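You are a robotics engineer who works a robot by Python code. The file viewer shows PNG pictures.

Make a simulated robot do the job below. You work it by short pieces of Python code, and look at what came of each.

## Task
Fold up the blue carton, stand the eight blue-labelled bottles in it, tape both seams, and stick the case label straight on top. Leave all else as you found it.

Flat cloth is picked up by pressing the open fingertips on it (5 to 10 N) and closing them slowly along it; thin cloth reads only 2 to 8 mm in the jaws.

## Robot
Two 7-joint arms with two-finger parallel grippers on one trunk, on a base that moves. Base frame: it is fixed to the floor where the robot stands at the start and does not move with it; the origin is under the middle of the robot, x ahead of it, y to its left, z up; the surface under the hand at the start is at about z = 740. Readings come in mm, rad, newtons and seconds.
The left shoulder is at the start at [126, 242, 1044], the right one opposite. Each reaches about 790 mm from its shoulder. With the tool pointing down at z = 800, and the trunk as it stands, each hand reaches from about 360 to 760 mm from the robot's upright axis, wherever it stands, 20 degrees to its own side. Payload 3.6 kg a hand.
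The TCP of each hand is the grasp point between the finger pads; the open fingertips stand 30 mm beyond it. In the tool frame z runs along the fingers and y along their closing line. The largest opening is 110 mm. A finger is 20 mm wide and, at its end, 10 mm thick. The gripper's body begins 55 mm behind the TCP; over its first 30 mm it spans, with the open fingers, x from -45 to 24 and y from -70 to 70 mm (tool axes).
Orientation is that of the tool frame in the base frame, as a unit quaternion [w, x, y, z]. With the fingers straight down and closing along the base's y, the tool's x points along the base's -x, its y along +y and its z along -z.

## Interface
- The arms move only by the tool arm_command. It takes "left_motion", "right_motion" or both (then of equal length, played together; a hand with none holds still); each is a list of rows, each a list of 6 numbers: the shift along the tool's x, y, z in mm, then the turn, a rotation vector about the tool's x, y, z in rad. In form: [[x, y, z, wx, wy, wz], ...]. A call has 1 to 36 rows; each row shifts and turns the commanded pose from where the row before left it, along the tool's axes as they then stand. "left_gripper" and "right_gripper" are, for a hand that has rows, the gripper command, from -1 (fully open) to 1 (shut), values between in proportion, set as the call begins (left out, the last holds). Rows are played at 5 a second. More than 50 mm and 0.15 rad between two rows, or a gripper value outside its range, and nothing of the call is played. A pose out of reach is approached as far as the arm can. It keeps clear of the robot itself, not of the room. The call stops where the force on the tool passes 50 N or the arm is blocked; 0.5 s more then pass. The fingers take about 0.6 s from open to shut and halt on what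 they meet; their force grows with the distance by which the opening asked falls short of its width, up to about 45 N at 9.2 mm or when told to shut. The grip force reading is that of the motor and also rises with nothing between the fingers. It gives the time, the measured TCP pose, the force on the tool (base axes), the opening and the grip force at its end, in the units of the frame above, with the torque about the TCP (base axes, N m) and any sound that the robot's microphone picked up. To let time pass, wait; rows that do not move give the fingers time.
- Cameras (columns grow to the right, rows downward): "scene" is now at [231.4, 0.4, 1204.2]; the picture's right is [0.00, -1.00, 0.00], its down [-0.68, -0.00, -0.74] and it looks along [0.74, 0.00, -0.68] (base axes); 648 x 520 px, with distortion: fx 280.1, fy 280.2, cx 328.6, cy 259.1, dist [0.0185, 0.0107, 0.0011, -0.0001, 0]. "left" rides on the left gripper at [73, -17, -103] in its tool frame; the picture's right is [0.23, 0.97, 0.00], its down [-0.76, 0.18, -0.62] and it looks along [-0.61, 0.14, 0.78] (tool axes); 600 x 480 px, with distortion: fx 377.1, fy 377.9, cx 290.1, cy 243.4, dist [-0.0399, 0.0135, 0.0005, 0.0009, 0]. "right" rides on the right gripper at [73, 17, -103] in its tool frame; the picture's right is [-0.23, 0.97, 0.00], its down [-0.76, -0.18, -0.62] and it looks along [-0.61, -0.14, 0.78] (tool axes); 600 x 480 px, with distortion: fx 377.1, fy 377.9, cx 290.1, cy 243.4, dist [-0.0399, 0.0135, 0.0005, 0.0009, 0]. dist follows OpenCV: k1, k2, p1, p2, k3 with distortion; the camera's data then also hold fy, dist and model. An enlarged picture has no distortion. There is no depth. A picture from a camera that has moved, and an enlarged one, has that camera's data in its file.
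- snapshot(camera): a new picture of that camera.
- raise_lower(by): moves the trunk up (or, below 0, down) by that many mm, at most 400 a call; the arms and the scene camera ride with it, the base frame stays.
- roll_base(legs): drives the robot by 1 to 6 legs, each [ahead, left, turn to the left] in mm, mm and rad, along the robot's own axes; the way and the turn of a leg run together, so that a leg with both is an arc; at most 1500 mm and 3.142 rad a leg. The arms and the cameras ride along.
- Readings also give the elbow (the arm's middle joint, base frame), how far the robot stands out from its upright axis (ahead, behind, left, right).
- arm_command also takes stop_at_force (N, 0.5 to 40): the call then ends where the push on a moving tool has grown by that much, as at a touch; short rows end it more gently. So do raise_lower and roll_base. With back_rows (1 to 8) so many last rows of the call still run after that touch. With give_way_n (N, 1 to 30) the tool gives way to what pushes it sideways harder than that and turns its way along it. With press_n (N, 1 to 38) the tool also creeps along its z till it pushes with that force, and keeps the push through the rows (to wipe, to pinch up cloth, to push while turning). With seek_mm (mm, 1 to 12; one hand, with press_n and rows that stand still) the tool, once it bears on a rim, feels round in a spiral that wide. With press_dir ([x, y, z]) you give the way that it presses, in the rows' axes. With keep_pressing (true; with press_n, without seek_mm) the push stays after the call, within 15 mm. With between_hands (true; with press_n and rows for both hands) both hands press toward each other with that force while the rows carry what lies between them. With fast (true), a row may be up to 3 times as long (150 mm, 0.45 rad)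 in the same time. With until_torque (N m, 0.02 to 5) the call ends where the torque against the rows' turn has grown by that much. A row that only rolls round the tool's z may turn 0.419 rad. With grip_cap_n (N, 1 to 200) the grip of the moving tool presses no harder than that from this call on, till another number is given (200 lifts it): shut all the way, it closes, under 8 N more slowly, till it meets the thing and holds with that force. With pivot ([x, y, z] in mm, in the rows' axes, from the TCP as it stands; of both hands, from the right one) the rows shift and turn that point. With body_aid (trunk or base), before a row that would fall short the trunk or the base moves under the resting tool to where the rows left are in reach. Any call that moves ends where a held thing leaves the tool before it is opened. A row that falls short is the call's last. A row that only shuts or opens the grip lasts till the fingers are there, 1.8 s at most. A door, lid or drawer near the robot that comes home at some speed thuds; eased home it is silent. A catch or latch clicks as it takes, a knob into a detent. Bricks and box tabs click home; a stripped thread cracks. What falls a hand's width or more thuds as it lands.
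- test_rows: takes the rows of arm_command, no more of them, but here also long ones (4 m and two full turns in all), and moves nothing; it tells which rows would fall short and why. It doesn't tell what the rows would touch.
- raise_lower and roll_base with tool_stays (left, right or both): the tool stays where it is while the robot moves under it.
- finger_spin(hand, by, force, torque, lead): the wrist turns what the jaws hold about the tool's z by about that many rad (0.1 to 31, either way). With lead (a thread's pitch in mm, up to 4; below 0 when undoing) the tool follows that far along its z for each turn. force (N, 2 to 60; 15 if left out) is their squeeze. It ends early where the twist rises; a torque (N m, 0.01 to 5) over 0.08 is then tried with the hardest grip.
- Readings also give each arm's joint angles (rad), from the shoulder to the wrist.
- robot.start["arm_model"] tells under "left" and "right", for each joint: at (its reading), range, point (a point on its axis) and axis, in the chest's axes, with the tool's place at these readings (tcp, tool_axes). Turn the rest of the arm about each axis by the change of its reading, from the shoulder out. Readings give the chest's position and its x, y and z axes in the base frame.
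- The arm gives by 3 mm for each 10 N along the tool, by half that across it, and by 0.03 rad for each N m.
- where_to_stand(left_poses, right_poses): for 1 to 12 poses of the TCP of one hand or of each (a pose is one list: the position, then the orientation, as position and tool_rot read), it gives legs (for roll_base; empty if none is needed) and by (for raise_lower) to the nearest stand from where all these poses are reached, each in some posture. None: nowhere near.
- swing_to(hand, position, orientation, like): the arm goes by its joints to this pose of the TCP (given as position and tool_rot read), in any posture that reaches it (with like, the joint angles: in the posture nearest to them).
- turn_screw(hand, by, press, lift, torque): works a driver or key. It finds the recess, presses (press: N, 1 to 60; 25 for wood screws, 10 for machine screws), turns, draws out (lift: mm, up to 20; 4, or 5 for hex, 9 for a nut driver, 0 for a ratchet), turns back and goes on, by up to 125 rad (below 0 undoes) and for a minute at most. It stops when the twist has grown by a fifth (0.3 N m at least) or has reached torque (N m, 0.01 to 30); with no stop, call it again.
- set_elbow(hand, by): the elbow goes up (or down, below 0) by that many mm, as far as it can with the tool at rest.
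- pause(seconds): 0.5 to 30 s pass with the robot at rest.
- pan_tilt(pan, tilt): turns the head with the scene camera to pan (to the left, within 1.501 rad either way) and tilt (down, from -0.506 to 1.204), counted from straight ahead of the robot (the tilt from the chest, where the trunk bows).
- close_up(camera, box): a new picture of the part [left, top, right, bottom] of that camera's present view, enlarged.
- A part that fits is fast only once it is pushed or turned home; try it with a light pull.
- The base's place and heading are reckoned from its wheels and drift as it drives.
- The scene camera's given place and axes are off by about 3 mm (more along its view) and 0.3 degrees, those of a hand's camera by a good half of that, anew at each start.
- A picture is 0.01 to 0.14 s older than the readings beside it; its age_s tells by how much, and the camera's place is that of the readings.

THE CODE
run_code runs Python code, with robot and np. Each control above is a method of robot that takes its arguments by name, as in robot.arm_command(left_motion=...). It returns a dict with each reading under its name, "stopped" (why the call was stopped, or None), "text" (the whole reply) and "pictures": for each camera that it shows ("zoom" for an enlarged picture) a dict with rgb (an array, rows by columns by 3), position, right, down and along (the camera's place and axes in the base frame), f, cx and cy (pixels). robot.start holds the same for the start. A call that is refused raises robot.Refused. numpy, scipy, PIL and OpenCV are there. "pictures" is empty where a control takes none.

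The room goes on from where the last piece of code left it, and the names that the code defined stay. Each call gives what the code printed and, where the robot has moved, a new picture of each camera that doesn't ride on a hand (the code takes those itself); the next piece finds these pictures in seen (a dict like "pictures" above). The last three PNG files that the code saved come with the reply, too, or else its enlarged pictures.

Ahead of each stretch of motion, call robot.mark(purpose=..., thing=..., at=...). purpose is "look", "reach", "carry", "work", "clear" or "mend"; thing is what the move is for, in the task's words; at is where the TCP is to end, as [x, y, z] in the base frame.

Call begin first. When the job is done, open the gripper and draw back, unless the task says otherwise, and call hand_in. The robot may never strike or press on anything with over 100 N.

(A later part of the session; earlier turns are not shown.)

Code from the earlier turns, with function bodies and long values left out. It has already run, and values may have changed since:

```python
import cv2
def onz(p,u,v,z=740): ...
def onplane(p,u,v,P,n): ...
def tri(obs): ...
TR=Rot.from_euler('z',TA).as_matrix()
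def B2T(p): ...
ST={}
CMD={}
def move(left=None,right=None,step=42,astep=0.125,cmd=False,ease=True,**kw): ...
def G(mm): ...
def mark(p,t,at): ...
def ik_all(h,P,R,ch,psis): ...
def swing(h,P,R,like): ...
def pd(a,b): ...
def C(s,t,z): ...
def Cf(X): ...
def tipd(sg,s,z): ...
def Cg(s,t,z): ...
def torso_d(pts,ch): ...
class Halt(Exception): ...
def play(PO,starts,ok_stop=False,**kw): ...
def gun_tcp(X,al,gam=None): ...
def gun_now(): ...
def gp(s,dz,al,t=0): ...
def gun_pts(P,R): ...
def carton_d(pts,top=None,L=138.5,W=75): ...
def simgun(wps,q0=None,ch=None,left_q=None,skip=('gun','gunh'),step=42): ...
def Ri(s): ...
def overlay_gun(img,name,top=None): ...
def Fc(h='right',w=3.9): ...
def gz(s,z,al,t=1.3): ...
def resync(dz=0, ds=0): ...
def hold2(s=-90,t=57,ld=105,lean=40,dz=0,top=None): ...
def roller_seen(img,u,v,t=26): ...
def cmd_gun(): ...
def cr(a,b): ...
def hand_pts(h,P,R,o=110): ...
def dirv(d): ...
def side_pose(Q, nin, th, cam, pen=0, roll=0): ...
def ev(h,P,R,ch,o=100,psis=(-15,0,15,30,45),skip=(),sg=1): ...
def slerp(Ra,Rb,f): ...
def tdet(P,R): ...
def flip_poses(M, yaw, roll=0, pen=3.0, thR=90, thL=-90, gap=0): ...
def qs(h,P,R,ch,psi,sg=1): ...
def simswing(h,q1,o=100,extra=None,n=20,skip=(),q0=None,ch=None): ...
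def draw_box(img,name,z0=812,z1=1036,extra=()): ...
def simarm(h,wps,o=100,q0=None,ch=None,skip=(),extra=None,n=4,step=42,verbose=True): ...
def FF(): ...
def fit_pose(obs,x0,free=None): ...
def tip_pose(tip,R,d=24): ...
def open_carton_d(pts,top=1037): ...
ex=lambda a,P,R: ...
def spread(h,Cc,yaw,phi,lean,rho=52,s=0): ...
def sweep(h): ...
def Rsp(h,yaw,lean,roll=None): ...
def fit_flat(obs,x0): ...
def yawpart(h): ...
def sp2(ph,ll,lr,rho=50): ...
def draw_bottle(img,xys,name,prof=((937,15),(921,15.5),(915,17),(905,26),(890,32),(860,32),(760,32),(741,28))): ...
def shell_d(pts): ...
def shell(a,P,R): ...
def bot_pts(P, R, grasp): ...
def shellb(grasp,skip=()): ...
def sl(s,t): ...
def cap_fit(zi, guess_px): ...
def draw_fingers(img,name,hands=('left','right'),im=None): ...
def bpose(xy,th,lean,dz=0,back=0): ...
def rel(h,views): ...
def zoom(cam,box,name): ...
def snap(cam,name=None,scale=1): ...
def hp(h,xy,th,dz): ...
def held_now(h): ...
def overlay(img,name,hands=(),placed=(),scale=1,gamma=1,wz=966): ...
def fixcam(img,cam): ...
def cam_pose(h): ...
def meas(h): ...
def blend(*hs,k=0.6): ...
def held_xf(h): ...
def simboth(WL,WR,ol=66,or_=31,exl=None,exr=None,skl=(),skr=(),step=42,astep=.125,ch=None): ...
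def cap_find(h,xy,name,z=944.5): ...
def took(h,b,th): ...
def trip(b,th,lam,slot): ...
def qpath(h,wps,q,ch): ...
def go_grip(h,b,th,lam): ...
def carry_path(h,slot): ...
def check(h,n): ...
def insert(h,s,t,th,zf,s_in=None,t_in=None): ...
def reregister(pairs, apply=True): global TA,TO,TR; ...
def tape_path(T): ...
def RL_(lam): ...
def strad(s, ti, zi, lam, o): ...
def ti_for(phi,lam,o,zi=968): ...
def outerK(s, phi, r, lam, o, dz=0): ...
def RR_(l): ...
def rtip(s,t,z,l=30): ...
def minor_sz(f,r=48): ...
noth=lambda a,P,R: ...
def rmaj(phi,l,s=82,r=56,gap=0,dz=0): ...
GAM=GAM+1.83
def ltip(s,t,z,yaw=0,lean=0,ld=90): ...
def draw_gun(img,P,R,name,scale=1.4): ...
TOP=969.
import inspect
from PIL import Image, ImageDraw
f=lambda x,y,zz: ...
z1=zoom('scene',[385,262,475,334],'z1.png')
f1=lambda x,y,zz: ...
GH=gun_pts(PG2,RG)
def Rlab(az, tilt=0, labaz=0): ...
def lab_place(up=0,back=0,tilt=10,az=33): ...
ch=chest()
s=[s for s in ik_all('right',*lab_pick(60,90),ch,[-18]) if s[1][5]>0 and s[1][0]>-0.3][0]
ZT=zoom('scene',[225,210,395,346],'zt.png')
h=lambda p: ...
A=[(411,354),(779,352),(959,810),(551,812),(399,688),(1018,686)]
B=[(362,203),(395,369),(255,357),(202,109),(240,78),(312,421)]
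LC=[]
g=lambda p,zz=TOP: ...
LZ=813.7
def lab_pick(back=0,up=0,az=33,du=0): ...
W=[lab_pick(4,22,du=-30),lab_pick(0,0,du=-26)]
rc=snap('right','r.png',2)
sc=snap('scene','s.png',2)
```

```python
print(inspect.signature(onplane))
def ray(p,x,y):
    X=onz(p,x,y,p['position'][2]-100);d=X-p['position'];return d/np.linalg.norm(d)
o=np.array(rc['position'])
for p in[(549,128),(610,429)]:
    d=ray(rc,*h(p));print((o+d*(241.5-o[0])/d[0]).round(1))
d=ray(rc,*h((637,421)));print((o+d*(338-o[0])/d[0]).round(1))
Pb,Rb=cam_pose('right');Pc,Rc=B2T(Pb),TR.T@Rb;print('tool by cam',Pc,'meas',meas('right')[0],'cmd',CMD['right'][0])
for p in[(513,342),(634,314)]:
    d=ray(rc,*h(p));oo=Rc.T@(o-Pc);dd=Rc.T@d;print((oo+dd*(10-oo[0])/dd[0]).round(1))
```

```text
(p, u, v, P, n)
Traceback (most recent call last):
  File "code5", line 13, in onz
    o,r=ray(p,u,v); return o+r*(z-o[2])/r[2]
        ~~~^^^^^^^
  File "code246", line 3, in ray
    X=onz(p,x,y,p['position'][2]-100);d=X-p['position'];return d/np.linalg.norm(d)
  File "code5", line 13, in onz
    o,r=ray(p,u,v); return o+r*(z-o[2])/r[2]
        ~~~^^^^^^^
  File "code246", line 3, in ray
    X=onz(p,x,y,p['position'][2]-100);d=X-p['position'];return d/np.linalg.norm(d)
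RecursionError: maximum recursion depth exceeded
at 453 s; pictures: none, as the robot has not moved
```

```python
import linecache,re
hits=[]
for k in list(linecache.cache.keys()):
    if k.startswith('code'):
        src=''.join(linecache.getlines(k))
        if re.search(r'^def ray\(',src,re.M): hits.append(k)
print(hits)
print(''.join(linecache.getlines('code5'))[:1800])
```

```text
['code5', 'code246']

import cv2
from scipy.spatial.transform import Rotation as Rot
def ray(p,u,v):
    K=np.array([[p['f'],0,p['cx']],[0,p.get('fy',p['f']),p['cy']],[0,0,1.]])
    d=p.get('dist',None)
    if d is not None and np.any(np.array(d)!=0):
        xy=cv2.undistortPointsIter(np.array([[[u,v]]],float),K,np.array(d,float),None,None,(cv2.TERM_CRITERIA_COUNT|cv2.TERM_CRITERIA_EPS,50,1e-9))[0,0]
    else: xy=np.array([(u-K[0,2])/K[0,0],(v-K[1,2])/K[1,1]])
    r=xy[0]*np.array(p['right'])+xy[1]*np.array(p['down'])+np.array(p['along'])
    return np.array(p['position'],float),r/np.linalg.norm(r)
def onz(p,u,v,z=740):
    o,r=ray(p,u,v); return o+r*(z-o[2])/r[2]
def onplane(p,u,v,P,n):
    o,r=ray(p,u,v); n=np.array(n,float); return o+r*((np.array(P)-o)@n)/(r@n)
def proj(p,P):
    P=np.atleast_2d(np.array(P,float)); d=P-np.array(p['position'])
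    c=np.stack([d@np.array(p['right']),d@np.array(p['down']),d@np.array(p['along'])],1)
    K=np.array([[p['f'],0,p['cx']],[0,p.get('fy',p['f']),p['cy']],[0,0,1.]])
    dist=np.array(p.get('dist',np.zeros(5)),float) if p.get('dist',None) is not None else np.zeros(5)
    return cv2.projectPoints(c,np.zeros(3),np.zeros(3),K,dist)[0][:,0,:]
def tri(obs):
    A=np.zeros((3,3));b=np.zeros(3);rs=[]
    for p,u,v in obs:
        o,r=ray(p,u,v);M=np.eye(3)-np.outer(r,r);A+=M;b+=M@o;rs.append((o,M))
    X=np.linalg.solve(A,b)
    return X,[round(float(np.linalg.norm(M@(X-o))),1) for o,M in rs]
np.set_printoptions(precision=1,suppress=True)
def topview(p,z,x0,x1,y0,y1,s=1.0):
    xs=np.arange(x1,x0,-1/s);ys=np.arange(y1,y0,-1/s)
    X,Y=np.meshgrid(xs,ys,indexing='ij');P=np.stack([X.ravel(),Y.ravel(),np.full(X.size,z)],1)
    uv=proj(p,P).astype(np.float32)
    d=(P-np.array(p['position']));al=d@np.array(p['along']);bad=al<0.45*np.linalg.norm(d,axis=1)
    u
at 453 s; pictures: none, as the robot has not moved
```

```python
def ray(p,u,v):
    K=np.array([[p['f'],0,p['cx']],[0,p.get('fy',p['f']),p['cy']],[0,0,1.]])
    d=p.get('dist',None)
    if d is not None and np.any(np.array(d)!=0):
        xy=cv2.undistortPointsIter(np.array([[[u,v]]],float),K,np.array(d,float),None,None,(cv2.TERM_CRITERIA_COUNT|cv2.TERM_CRITERIA_EPS,50,1e-9))[0,0]
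    else: xy=np.array([(u-K[0,2])/K[0,0],(v-K[1,2])/K[1,1]])
    r=xy[0]*np.array(p['right'])+xy[1]*np.array(p['down'])+np.array(p['along'])
    return np.array(p['position'],float),r/np.linalg.norm(r)
hp=lambda p:((p[0]-.5)/2,(p[1]-.5)/2)
for p in[(549,128),(610,429)]: print(onplane(rc,*hp(p),[241.5,0,0],[1,0,0]).round(1))
print(onplane(rc,*hp((637,421)),[338,0,0],[1,0,0]).round(1))
Pb,Rb=cam_pose('right');Pc,Rc=B2T(Pb),TR.T@Rb;print('tool by cam',Pc,'meas',meas('right')[0],'cmd',CMD['right'][0])
for p in[(513,342),(634,314)]: print((Rc.T@(onplane(rc,*hp(p),Pc+10*Rc[:,0],Rc[:,0])-Pc)).round(1))
```

```text
[241.5 -11.1 813.3]
[241.5 -76.  814. ]
[338.  -76.2 814.9]
tool by cam [204.2 -79.1 811.7] meas [203.9 -79.6 811.6] cmd [204.4 -80.  812.4]
[ 10.  -11.   26.9]
[10.  12.5 27.9]
at 453 s; pictures: none, as the robot has not moved
```

```python
r=move(right=[lab_pick(0,0,du=-12),lab_pick(0,0,du=0.3)],cmd=True,rg=G(12),step=12,quiet=True)
print(meas('right')[0],CMD['right'][0],ST['right_force'],ST['right_opening'])
zr=zoom('right',[230,50,400,290],'zr.png');zs=zoom('scene',[405,275,475,335],'zs.png')
```

```text
[232.6 -82.1 812.9] [231.4 -80.5 813.7] [-0.2, -0.8, -0.2] 11.9
at 455 s; pictures: scene, zr.png, zs.png
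```

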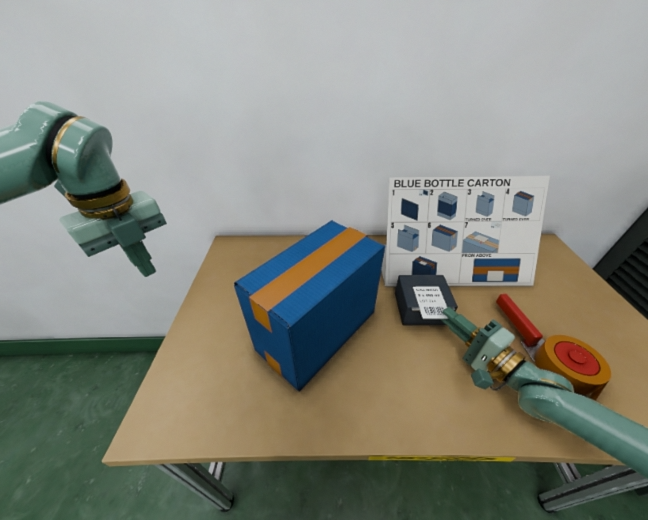

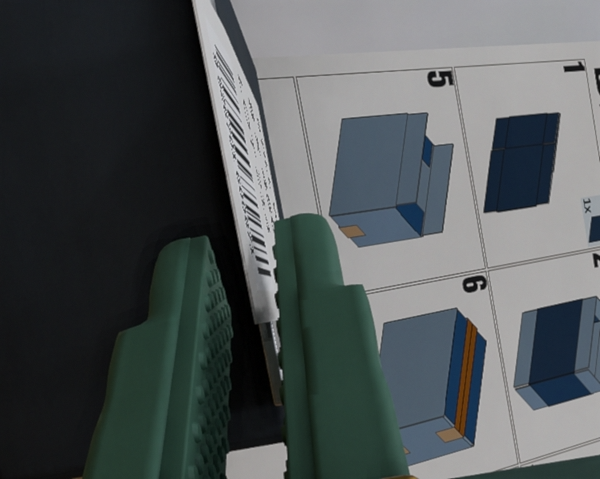

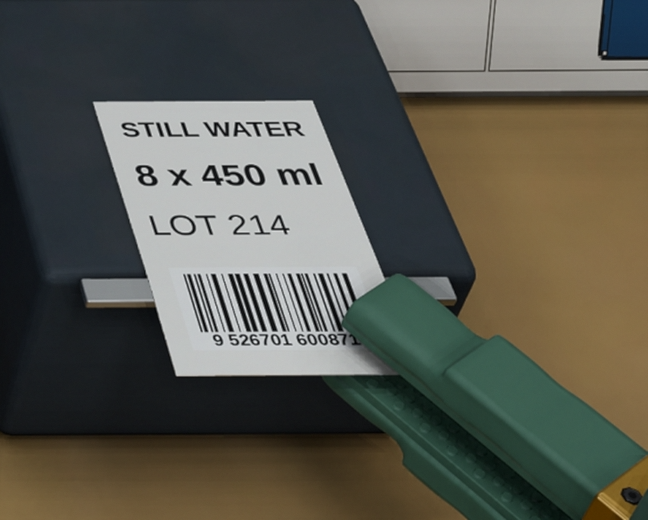

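```python
r=move(right=[CMD['right']],cmd=True,rg=1,hold=2,quiet=True)
print(meas('right')[0],ST['right_force'],ST['right_torque'],ST['right_opening'],ST['right_finger_force'],[l for l in ST['text'].split('\n') if 'heard' in l])
zr=zoom('right',[230,30,400,290],'zr.png');zs=zoom('scene',[405,275,475,335],'zs.png')
```

```text
[232.7 -80.5 815.5] [0.2, -0.1, 3.1] [0.08, -0.11, -0.04] 0.0 44.2 []
at 456 s; pictures: scene, zr.png, zs.png
```

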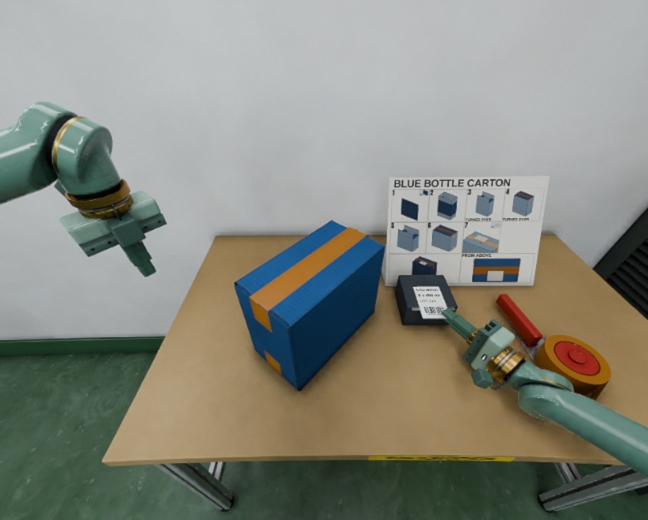

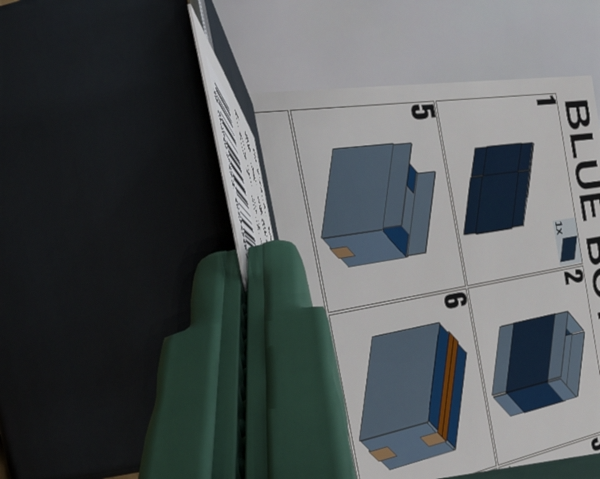

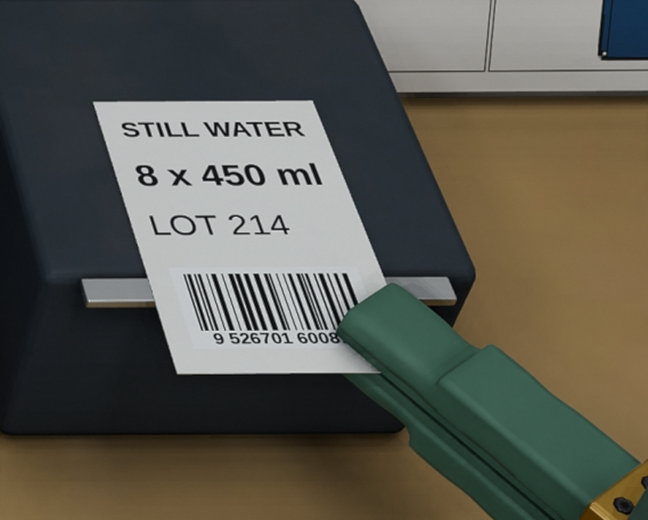

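```python
mark('carry','case label',lab_place()[0])
r=move(right=[lab_pick(0,4,du=0),lab_pick(0,10,du=-6)],cmd=True,step=3,quiet=True)
print(r['stopped'],meas('right')[0],ST['right_force'],ST['right_torque'],ST['right_opening'],ST['right_finger_force'],[l for l in ST['text'].split('\n') if 'heard' in l])
zr=zoom('right',[230,20,400,290],'zr.png');zs=zoom('scene',[405,275,475,335],'zs.png')
```

```text
None [226.4 -80.6 824.4] [-0.5, -0.3, -0.1] [-0.03, 0.0, 0.03] 0.0 44.5 []
at 457 s; pictures: scene, zr.png, zs.png
```

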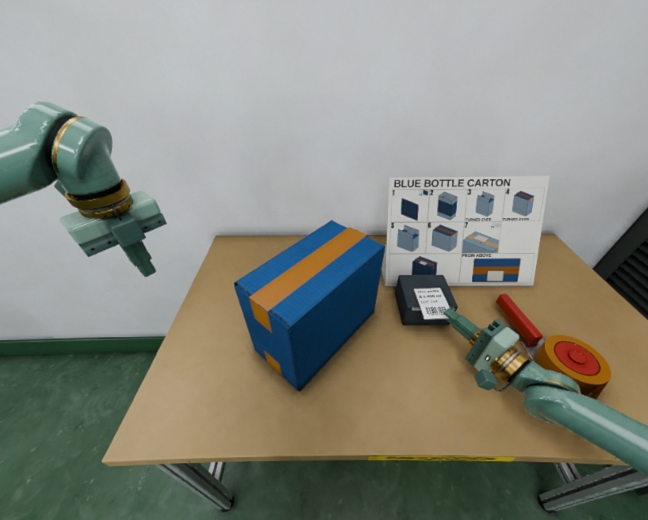

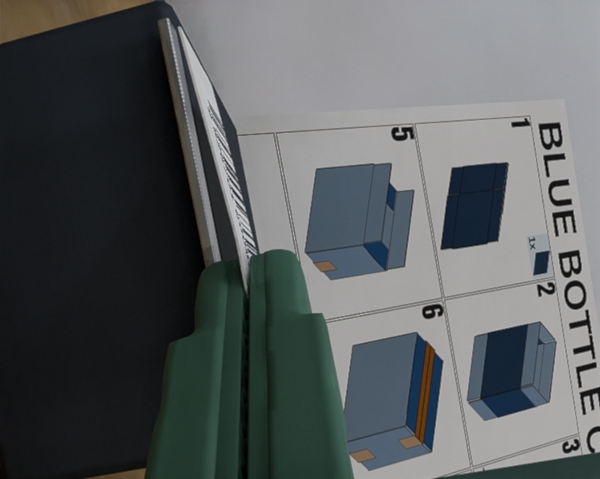

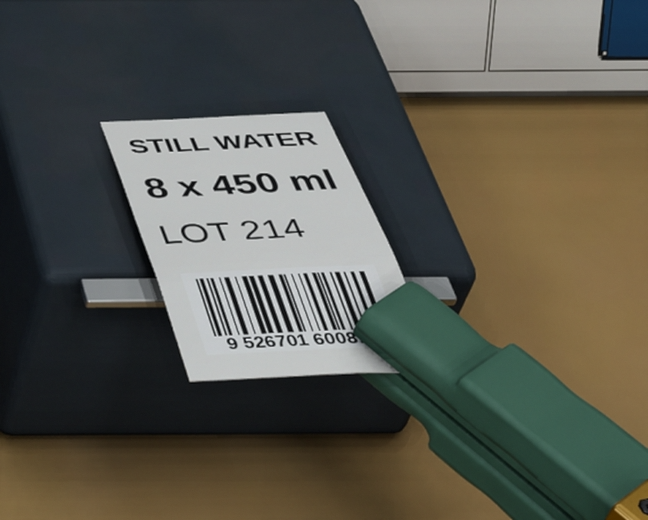

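```python
Rpk=lab_pick()[1]
r=move(right=[lab_pick(0,30,du=-16),lab_pick(0,62,du=-40)],cmd=True,step=22,quiet=True)
print(r['stopped'],meas('right')[0],ST['right_force'],ST['right_opening'],ST['right_finger_force'],ST['right_joint angles'])
blend('right')
zr=zoom('right',[230,20,400,290],'zr.png');zs=zoom('scene',[415,275,505,347],'zs.png')
Image.fromarray(zr['rgb']).resize((1200,960),Image.LANCZOS).save('zr.png');Image.fromarray(zs['rgb']).resize((1296,1040),Image.LANCZOS).save('zs.png')
```

```text
None [189.9 -80.6 877.1] [0.5, -1.1, -0.2] 0.0 44.6 [0.237, 1.066, -0.7, 1.785, 0.724, 0.466, 1.497]
right off [-1.3 -0.1  1.4] 0.24
at 458 s; pictures: scene, zr.png, zs.png
```

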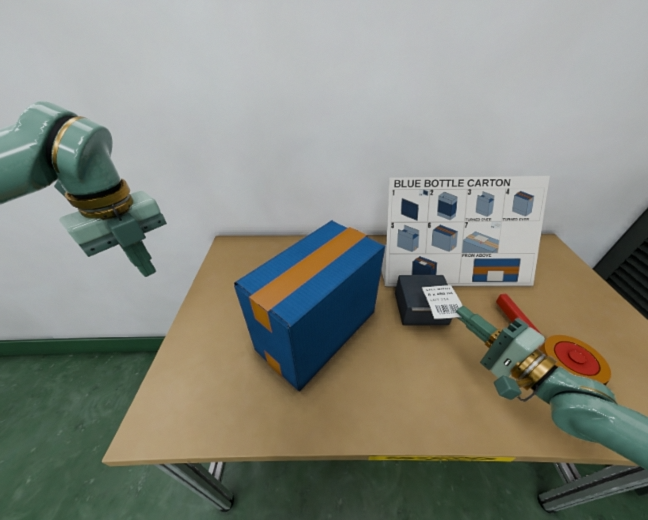

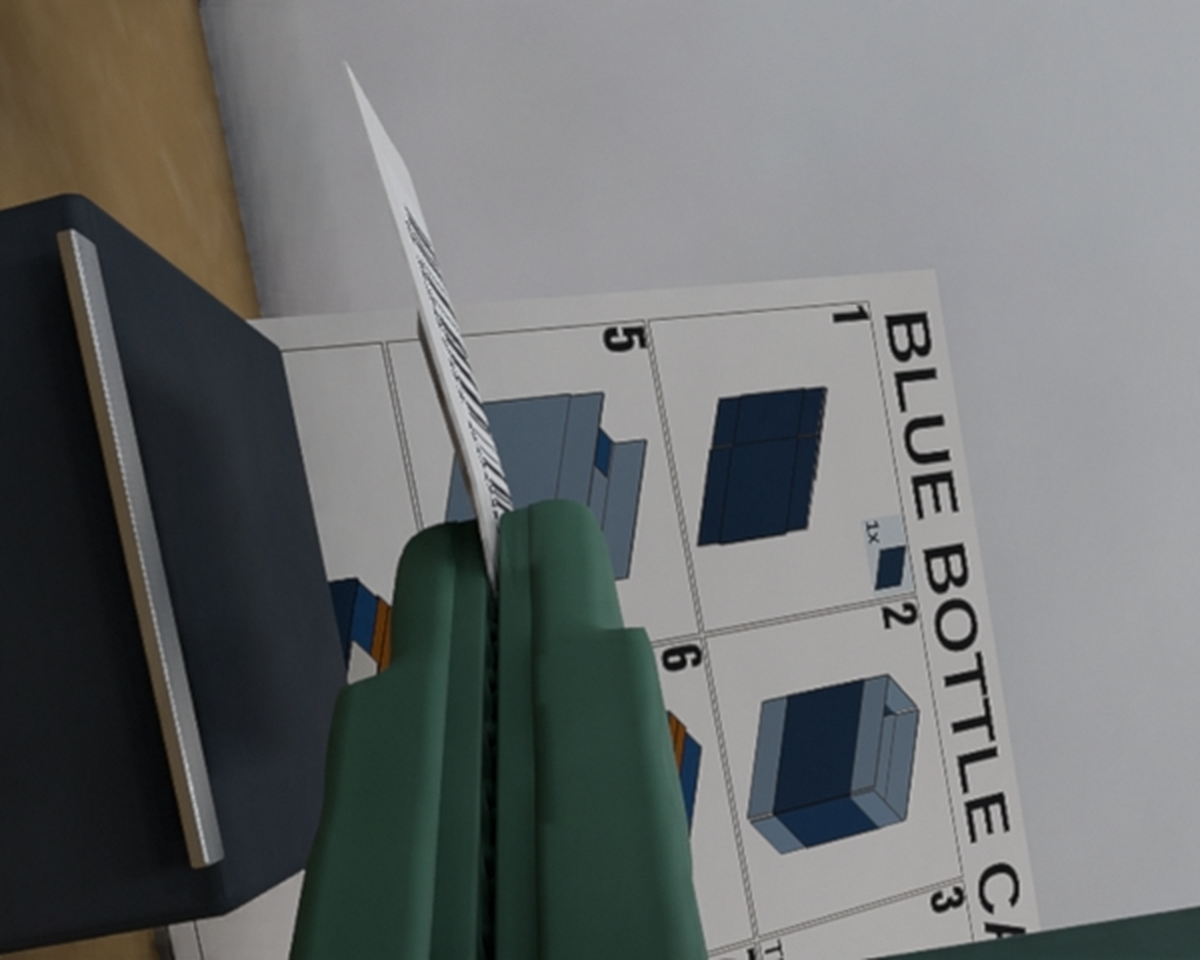

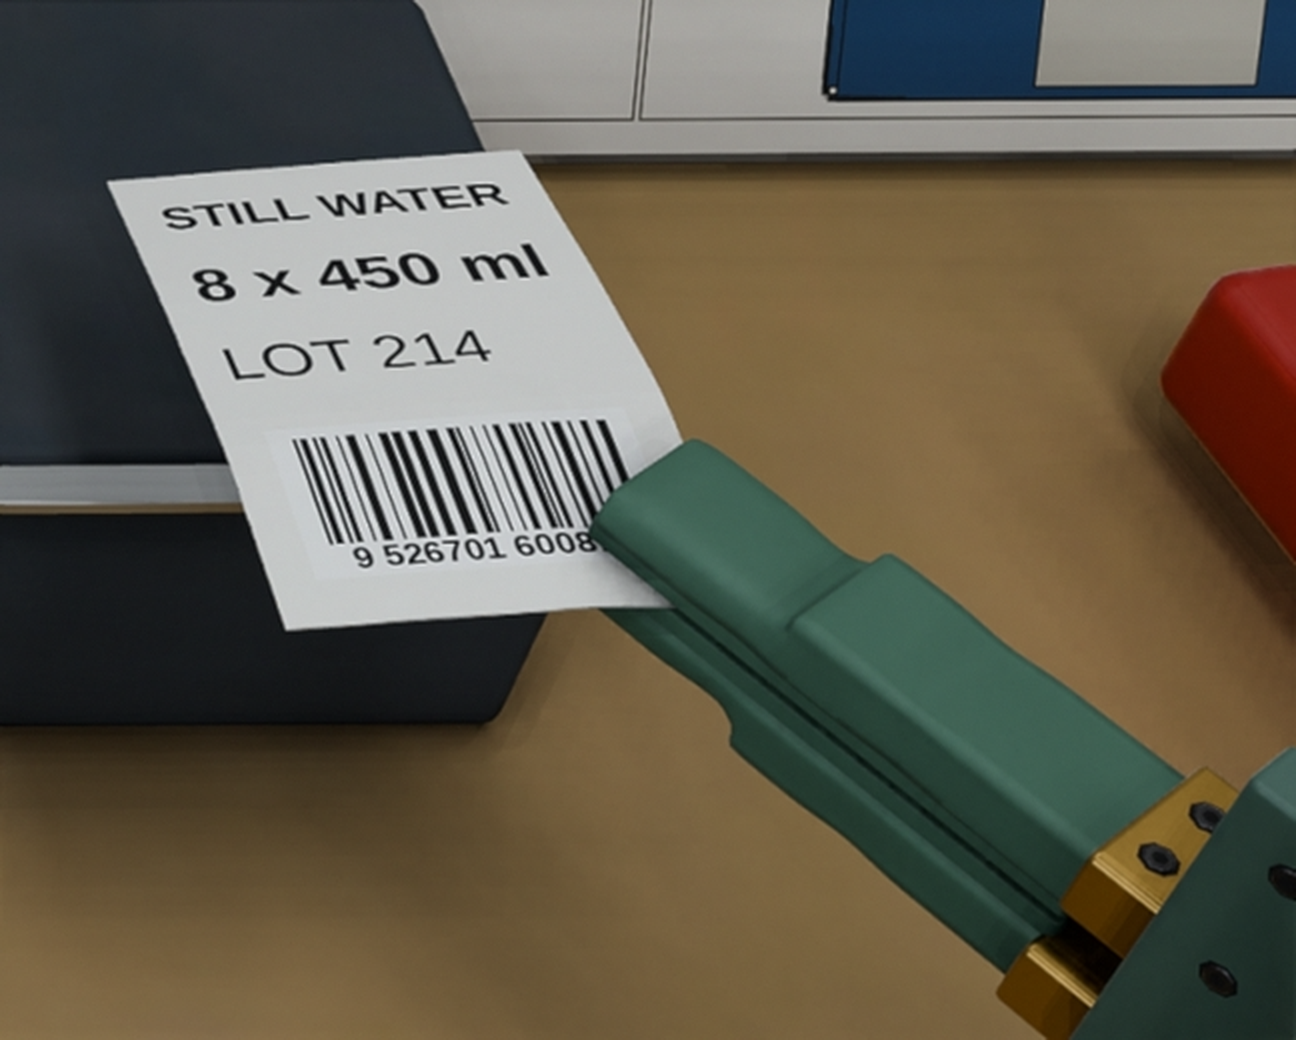

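```python
P,R=meas('right');print(zr['rgb'].shape,zs['rgb'].shape)
sy=zr['rgb'].shape[0]/960;sx=zr['rgb'].shape[1]/1200
hr=lambda p:((p[0]+.5)*sx-.5,(p[1]+.5)*sy-.5)
tips=P+30*R[:,2];print('tips',tips)
for nm,a,b in(('NL',(287,630),(345,62)),('FL',(108,182),(419,315))):
    X,e=tri([(zs,*hp(a)),(zr,*hr(b))]);print(nm,X,(X-tips),e)
for dz in(-8,-12,-16): print('FR',dz,onz(zs,*hp((520,151)),tips[2]+dz)-tips)
def lab_place(up=0,back=0,tilt=0,az=33,s=0,t=0,yaw=0):
    R=Rlab(az,tilt,GAM+yaw);return (C(-48+15.5+s,-36-32.2+12+t,TOP+15+up)-(30+back)*R[:,2],R)
Rpl=lab_place()[1]
WC=[(np.array([165,-30,960.]),slerp(Rpk,Rpl,.55)),(np.array([150,90,1025.]),slerp(Rpk,Rpl,.95)),lab_place(40,5)]
r=move(right=WC+[lab_place()],cmd=True,test=True)
for s in ik_all('right',*lab_place(40,5),ch,[-60,-45,-30,-15,0]): print(s[0],s[1].round(2).tolist(),round(s[2],2))
```

```text
(479, 600, 3) (520, 648, 3)
tips [215.  -64.2 877.1]
NL [198.1 -11.5 871.6] [-16.9  52.7  -5.5] [1.0, 1.0]
FL [290.9 -11.3 861.8] [ 76.   52.8 -15.3] [0.0, 0.0]
FR -8 [ 75.5 -10.3  -8. ]
FR -12 [ 79.3 -12.7 -12. ]
FR -16 [ 83.  -15.1 -16. ]
every row is in reach
-60 [0.34, -0.17, -0.94, 1.98, -0.82, -1.45, 2.86] 0.14
-60 [0.34, -0.17, -0.94, 1.98, 1.49, 1.45, -1.11] 0.23
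-45 [0.52, -0.05, -1.07, 1.98, 1.49, 1.72, -1.13] 0.35
-30 [0.71, 0.03, -1.23, 1.98, -0.34, -1.99, -2.98] 0.02
-30 [0.71, 0.03, -1.23, 1.98, 1.48, 1.99, -1.16] 0.43
-15 [0.91, 0.09, -1.4, 1.98, -0.02, -2.28, -2.68] 0.33
-15 [0.91, 0.09, -1.4, 1.98, 1.47, 2.28, -1.18] 0.49
0 [1.12, 0.1, -1.57, 1.98, 0.39, -2.58, -2.28] 0.29
0 [1.12, 0.1, -1.57, 1.98, 1.44, 2.58, -1.23] 0.29
at 458 s; pictures: scene
```

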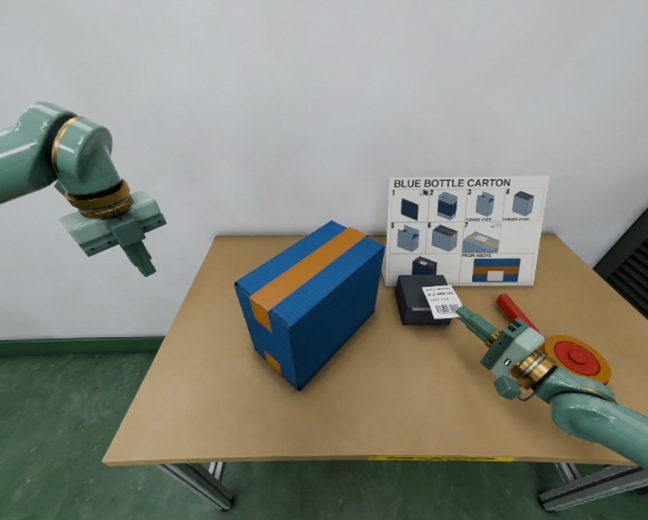

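```python
blend('left')
LH=ltip(-15,55,1025,90)
WLH=[CMD['left'],(0.5*(CMD['left'][0]+LH[0])+[0,0,15],LH[1]),LH]
simboth(WLH,WC,0,0,exl=lambda a,P,R:{'cart':carton_d(a)},exr=lambda a,P,R:{'cart':carton_d(a),'torso':torso_d(a[:-11],ch)},skr=('gun','gunh','label'))
r=move(left=WLH,right=WC,cmd=True,test=True)
for s_,t_ in((25,-36),(40,-60),(40,-14),(-40,-58)):
    print(s_,t_,[(s[0],round(s[2],2),round(s[1][3],2)) for s in ik_all('left',*ltip(s_,t_,TOP,90),ch,[-10]) if s[1][5]>0])
```

```text
left off [-1.5  1.9 -1.7] 0.28
left rows 11 err 0 [2.0, 0.2, -1.8, 1.0, -1.9, 1.9, 1.1] [('cart', 54), ('other', 100), ('table', 249), ('disp', 332), ('card', 335)]
right rows 11 err 2 [0.1, -0.3, -0.8, 2.0, -1.1, -1.1, 2.7] [('cart', 16), ('torso', 61), ('disp', 92), ('table', 92), ('card', 237)]
every row is in reach
25 -36 [(-10, np.float64(0.39), np.float64(1.01))]
40 -60 [(-10, np.float64(0.3), np.float64(0.93))]
40 -14 [(-10, np.float64(0.34), np.float64(0.83))]
-40 -58 [(-10, np.float64(0.49), np.float64(1.47))]
at 458 s; pictures: scene
```

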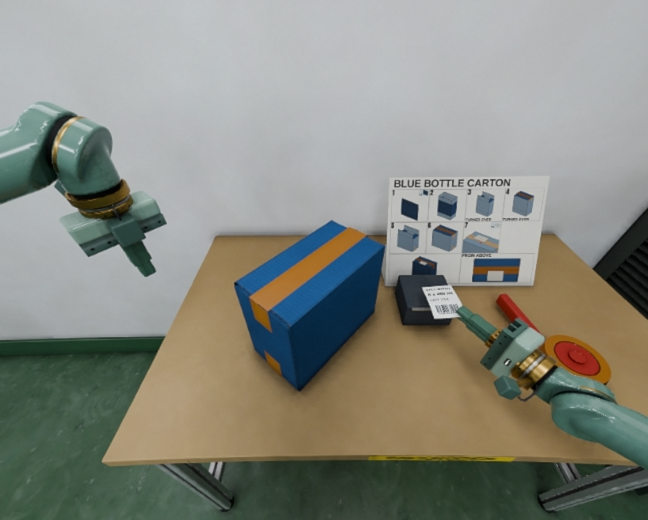

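```python
r=move(left=WLH,right=WC,cmd=True,step=32,astep=0.09)
blend()
zr=zoom('right',[230,20,400,290],'zr.png');zs=zoom('scene',[255,200,385,304],'zs.png');lc=snap('left','l.png',2)
Image.fromarray(zr['rgb']).resize((1200,960),Image.LANCZOS).save('zr.png');Image.fromarray(zs['rgb']).resize((1296,1040),Image.LANCZOS).save('zs.png')
```

```text
t 461.9 stopped: None
left p [ 284.3  280.5 1052.7] z [0.0, 0.0, -1.0] x [0.67, 0.75, 0.0] F [0.2 0.2 0.4] M [-0.0, -0.01, 0.03] open 0.1 gf 32.7
   q [1.81, 0.19, -1.44, 1.05, -2.32, 2.15, 0.96] elbow [  78.3  480.2 1198.2]
right p [ 163.   212.9 1025.6] z [0.99, -0.15, 0.0] x [0.15, 0.99, 0.0] F [-0.4 -0.6  0.8] M [-0.01, 0.01, 0.05] open 0.0 gf 44.4
   q [0.41, -0.12, -0.99, 1.99, 1.49, 1.56, -1.13] elbow [-144.9   25.3  879.3]
  >> left joints allow a turn about the tool's z of: [4.014, -2.269]
  >> right joints allow a turn about the tool's z of: [4.189, -0.873]
left off [-0.5  0.4 -1.8] 0.03
right off [-1.1 -0.5  1.8] 0.16
at 462 s; pictures: scene, l.png, zr.png, zs.png
```

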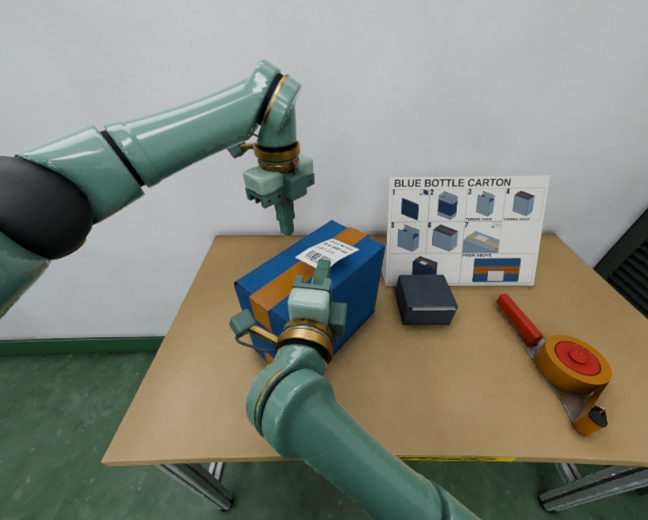

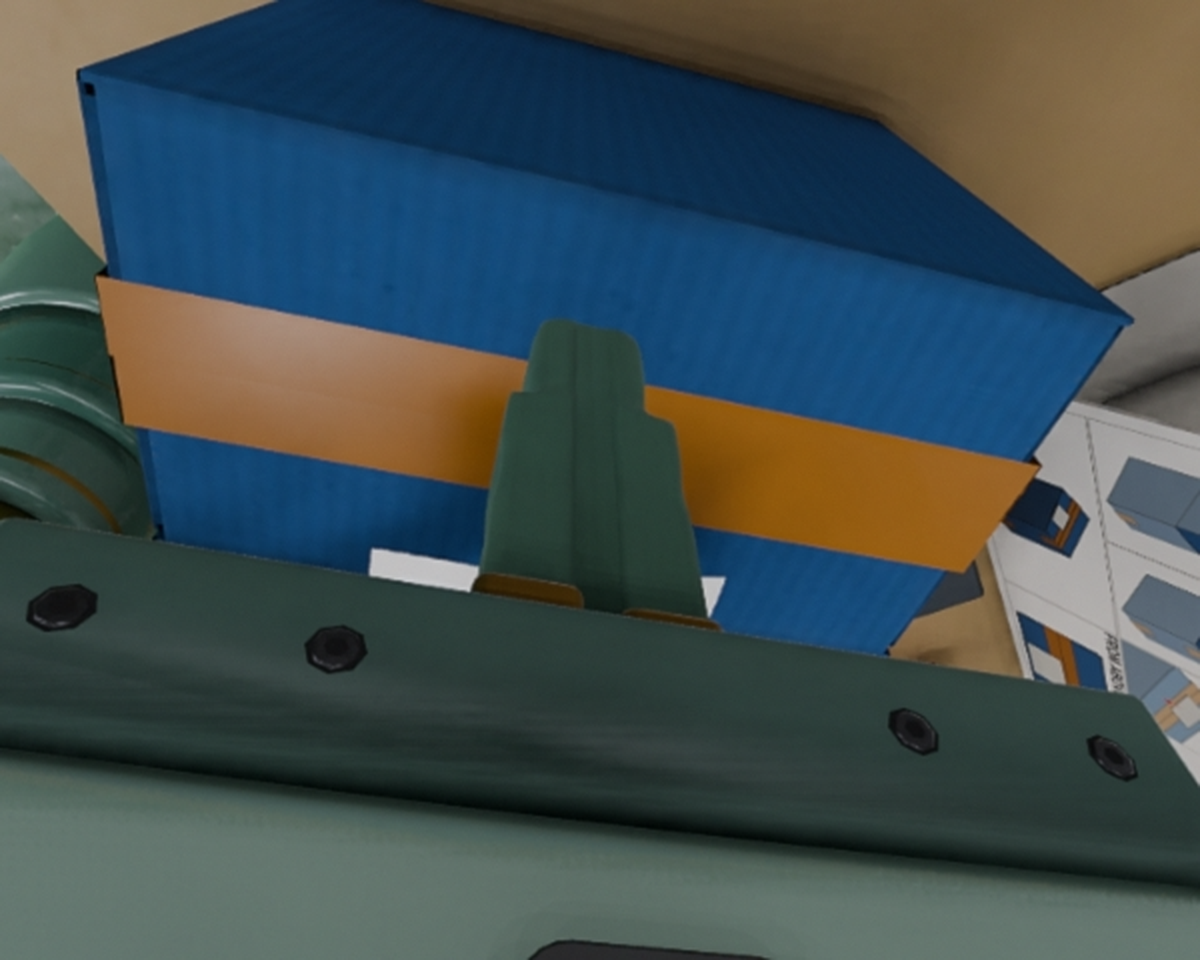

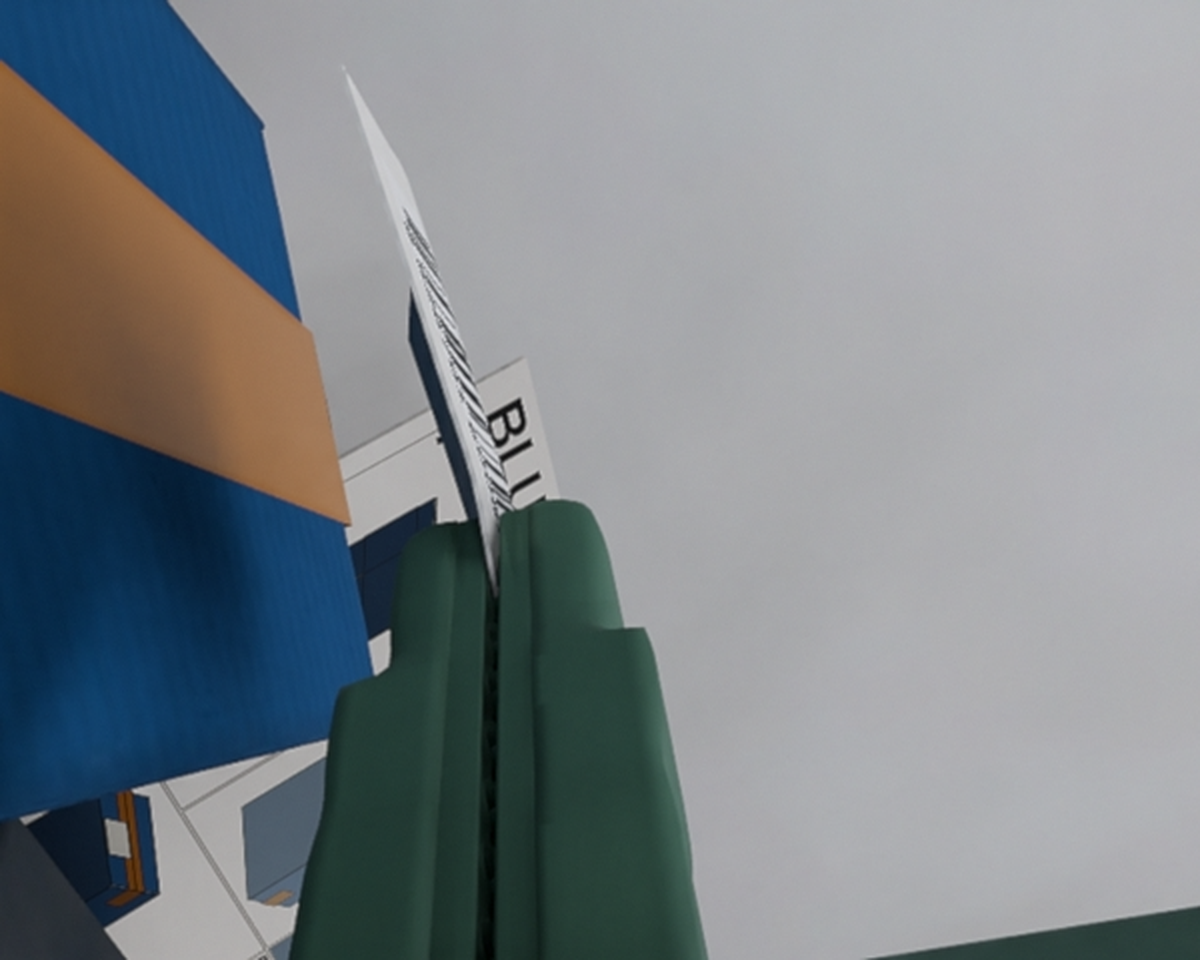

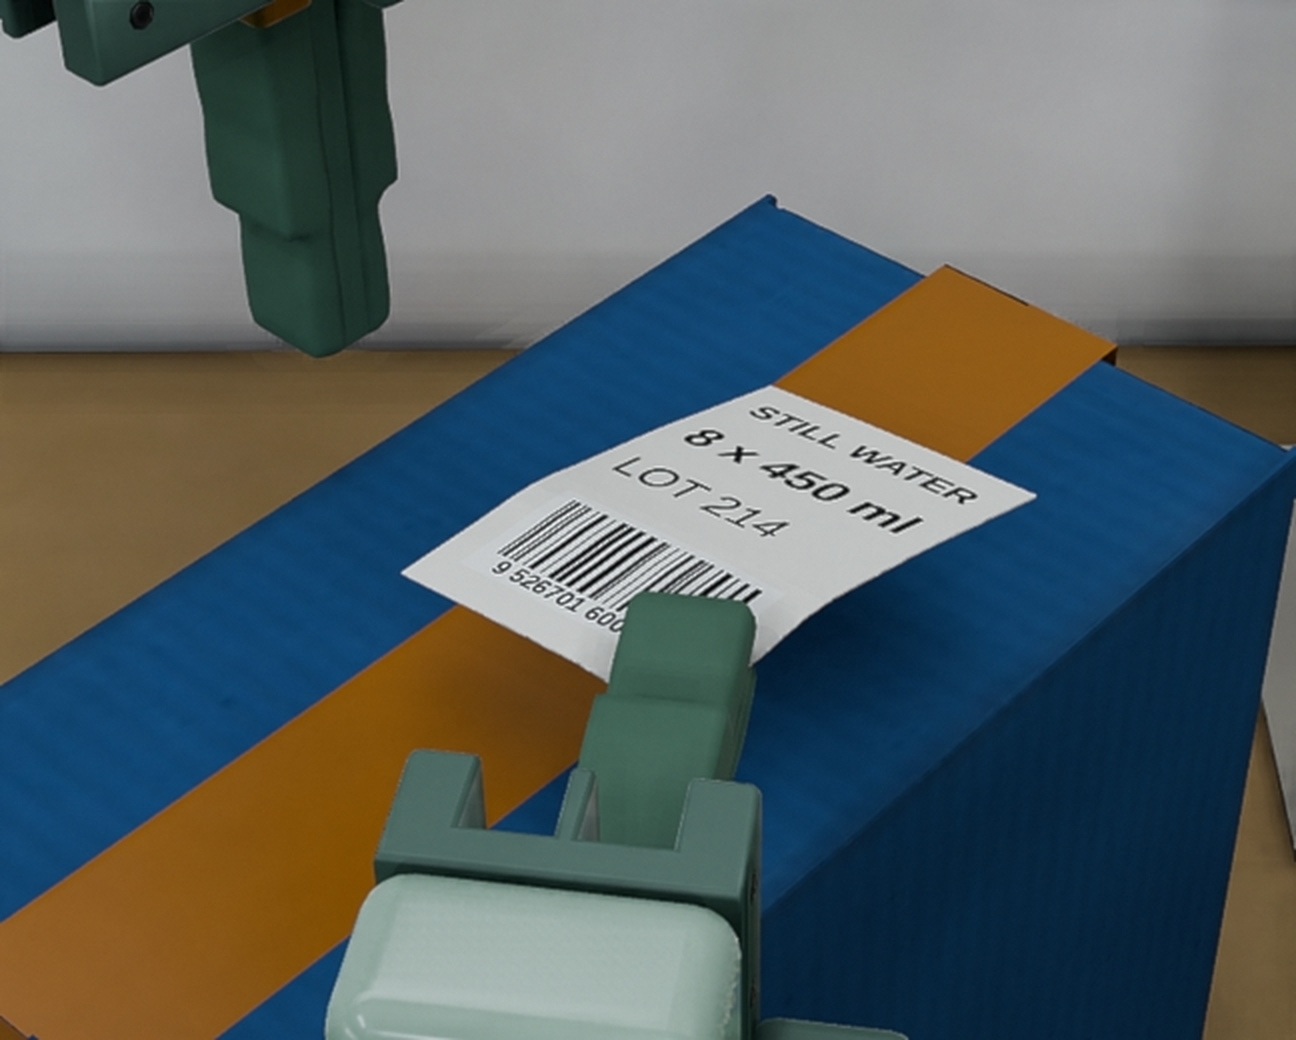

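```python
P,R=meas('right');print('tips',Cf(P+30*R[:,2]),'cmd',Cf(CMD['right'][0]+30*CMD['right'][1][:,2]))
for nm,obs in(('NL',[(zs,*hp((402,573))),(lc,*hp((371,548))),(zr,*hr((343,66)))]),('NL2',[(zs,*hp((402,573))),(lc,*hp((371,548)))]),('FL',[(zs,*hp((771,385))),(lc,*hp((726,577))),(zr,*hr((408,340)))]),('FL2',[(zs,*hp((771,385))),(lc,*hp((726,577)))]),
 ('tapeFL',[(zs,*hp((945,264))),(lc,*hp((1036,465))),(zr,*hr((312,329)))]),('tapeFR',[(zs,*hp((1117,347))),(lc,*hp((963,572))),(zr,*hr((350,526)))]),('tapeFL2',[(zs,*hp((945,264))),(lc,*hp((1036,465)))]),('tapeFR2',[(zs,*hp((1117,347))),(lc,*hp((963,572)))]),
 ('tapeNL',[(ZT,*hp((183,663))),(lc,*hp((97,276)))]),('tapeNR',[(ZT,*hp((322,772))),(lc,*hp((124,424)))])):
    X,e=tri(obs);print(nm,Cf(X),e)
for zz in(1005,1008,1011,1014): print('FR',Cf(onz(zs,*hp((1037,495)),zz)))
```

```text
tips [ -37.2  -60.  1025.8] cmd [ -37.   -59.6 1025.1]
NL [ -54.9   -7.9 1021.3] [0.9, 0.2, 0.9]
NL2 [ -55.    -7.2 1021.5] [0.3, 0.3]
FL [  39.9   -9.7 1008. ] [1.1, 0.3, 1.1]
FL2 [  39.6   -8.9 1008.6] [0.4, 0.4]
tapeFL [137.5  23.2 969.9] [0.4, 0.4, 0.5]
tapeFR [139.4 -24.4 969.3] [1.0, 0.6, 1.0]
tapeFL2 [137.3  23.5 970. ] [0.3, 0.3]
tapeFR2 [139.  -23.7 969.8] [0.5, 0.5]
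tapeNL [-139.8   23.2  970. ] [0.4, 0.4]
tapeNR [-139.   -24.2  970.4] [0.2, 0.2]
FR [  50.  -65. 1005.]
FR [  46.9  -67.  1008. ]
FR [  43.9  -69.  1011. ]
FR [  40.9  -71.  1014. ]
at 462 s; pictures: none, as the robot has not moved
```

```python
def LP(up=0,back=0,s=0,t=0,yaw=0,tilt=5): return lab_place(up+1,back,tilt,33,3.7+s,-0.3+t,0.7+yaw)
LH2=ltip(22,-12,1018,90)
WLH=[LH2];WC=[LP(15)]
simboth(WLH,WC,0,0,exl=lambda a,P,R:{'cart':carton_d(a)},exr=lambda a,P,R:{'cart':carton_d(a,W=73.5)},skr=('gun','gunh','label'),step=15)
r=move(left=WLH,right=WC,cmd=True,step=16,astep=0.04)
P,R=meas('right');print('tips',Cf(P+30*R[:,2]),'cmd',Cf(CMD['right'][0]+30*CMD['right'][1][:,2]))
zr=zoom('right',[230,20,400,290],'zr.png');zs=zoom('scene',[275,215,375,295],'zs.png');lc=snap('left','l.png',2)
Image.fromarray(zr['rgb']).resize((1200,960),Image.LANCZOS).save('zr.png');Image.fromarray(zs['rgb']).resize((1296,1040),Image.LANCZOS).save('zs.png')
```

```text
left rows 7 err 0 [2.0, 0.0, -1.8, 0.9, -1.9, 1.9, 1.2] [('cart', 49), ('other', 56), ('disp', 274), ('table', 278), ('label', 291)]
right rows 7 err 0 [0.5, -0.0, -1.0, 2.0, 1.6, 1.7, -1.1] [('cart', 14), ('table', 120), ('disp', 268), ('card', 347), ('wall', 488)]
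t 463.4 stopped: None
left p [ 268.9  204.8 1047.7] z [0.0, 0.0, -1.0] x [0.67, 0.75, 0.0] F [ 0.3 -0.4 -0.2] M [-0.0, -0.01, -0.02] open 0.1 gf 32.5
   q [1.8, 0.01, -1.44, 0.95, -2.33, 2.13, 1.05] elbow [  76.1  416.7 1197.1]
right p [ 170.6  208.3 1000.8] z [0.99, -0.14, -0.08] x [0.15, 0.99, 0.04] F [-0.4 -0.  -0.2] M [-0.02, -0.02, -0.01] open 0.0 gf 44.0
   q [0.4, -0.1, -0.96, 1.97, 1.56, 1.57, -1.08] elbow [-143.7   19.6  871.6]
  >> left joints allow a turn about the tool's z of: [4.189, -2.094]
  >> right joints allow a turn about the tool's z of: [4.014, -1.92]
tips [-28.5 -57.6 997.8] cmd [ -28.8  -56.5 1000. ]
at 463 s; pictures: scene, l.png, zr.png, zs.png
```

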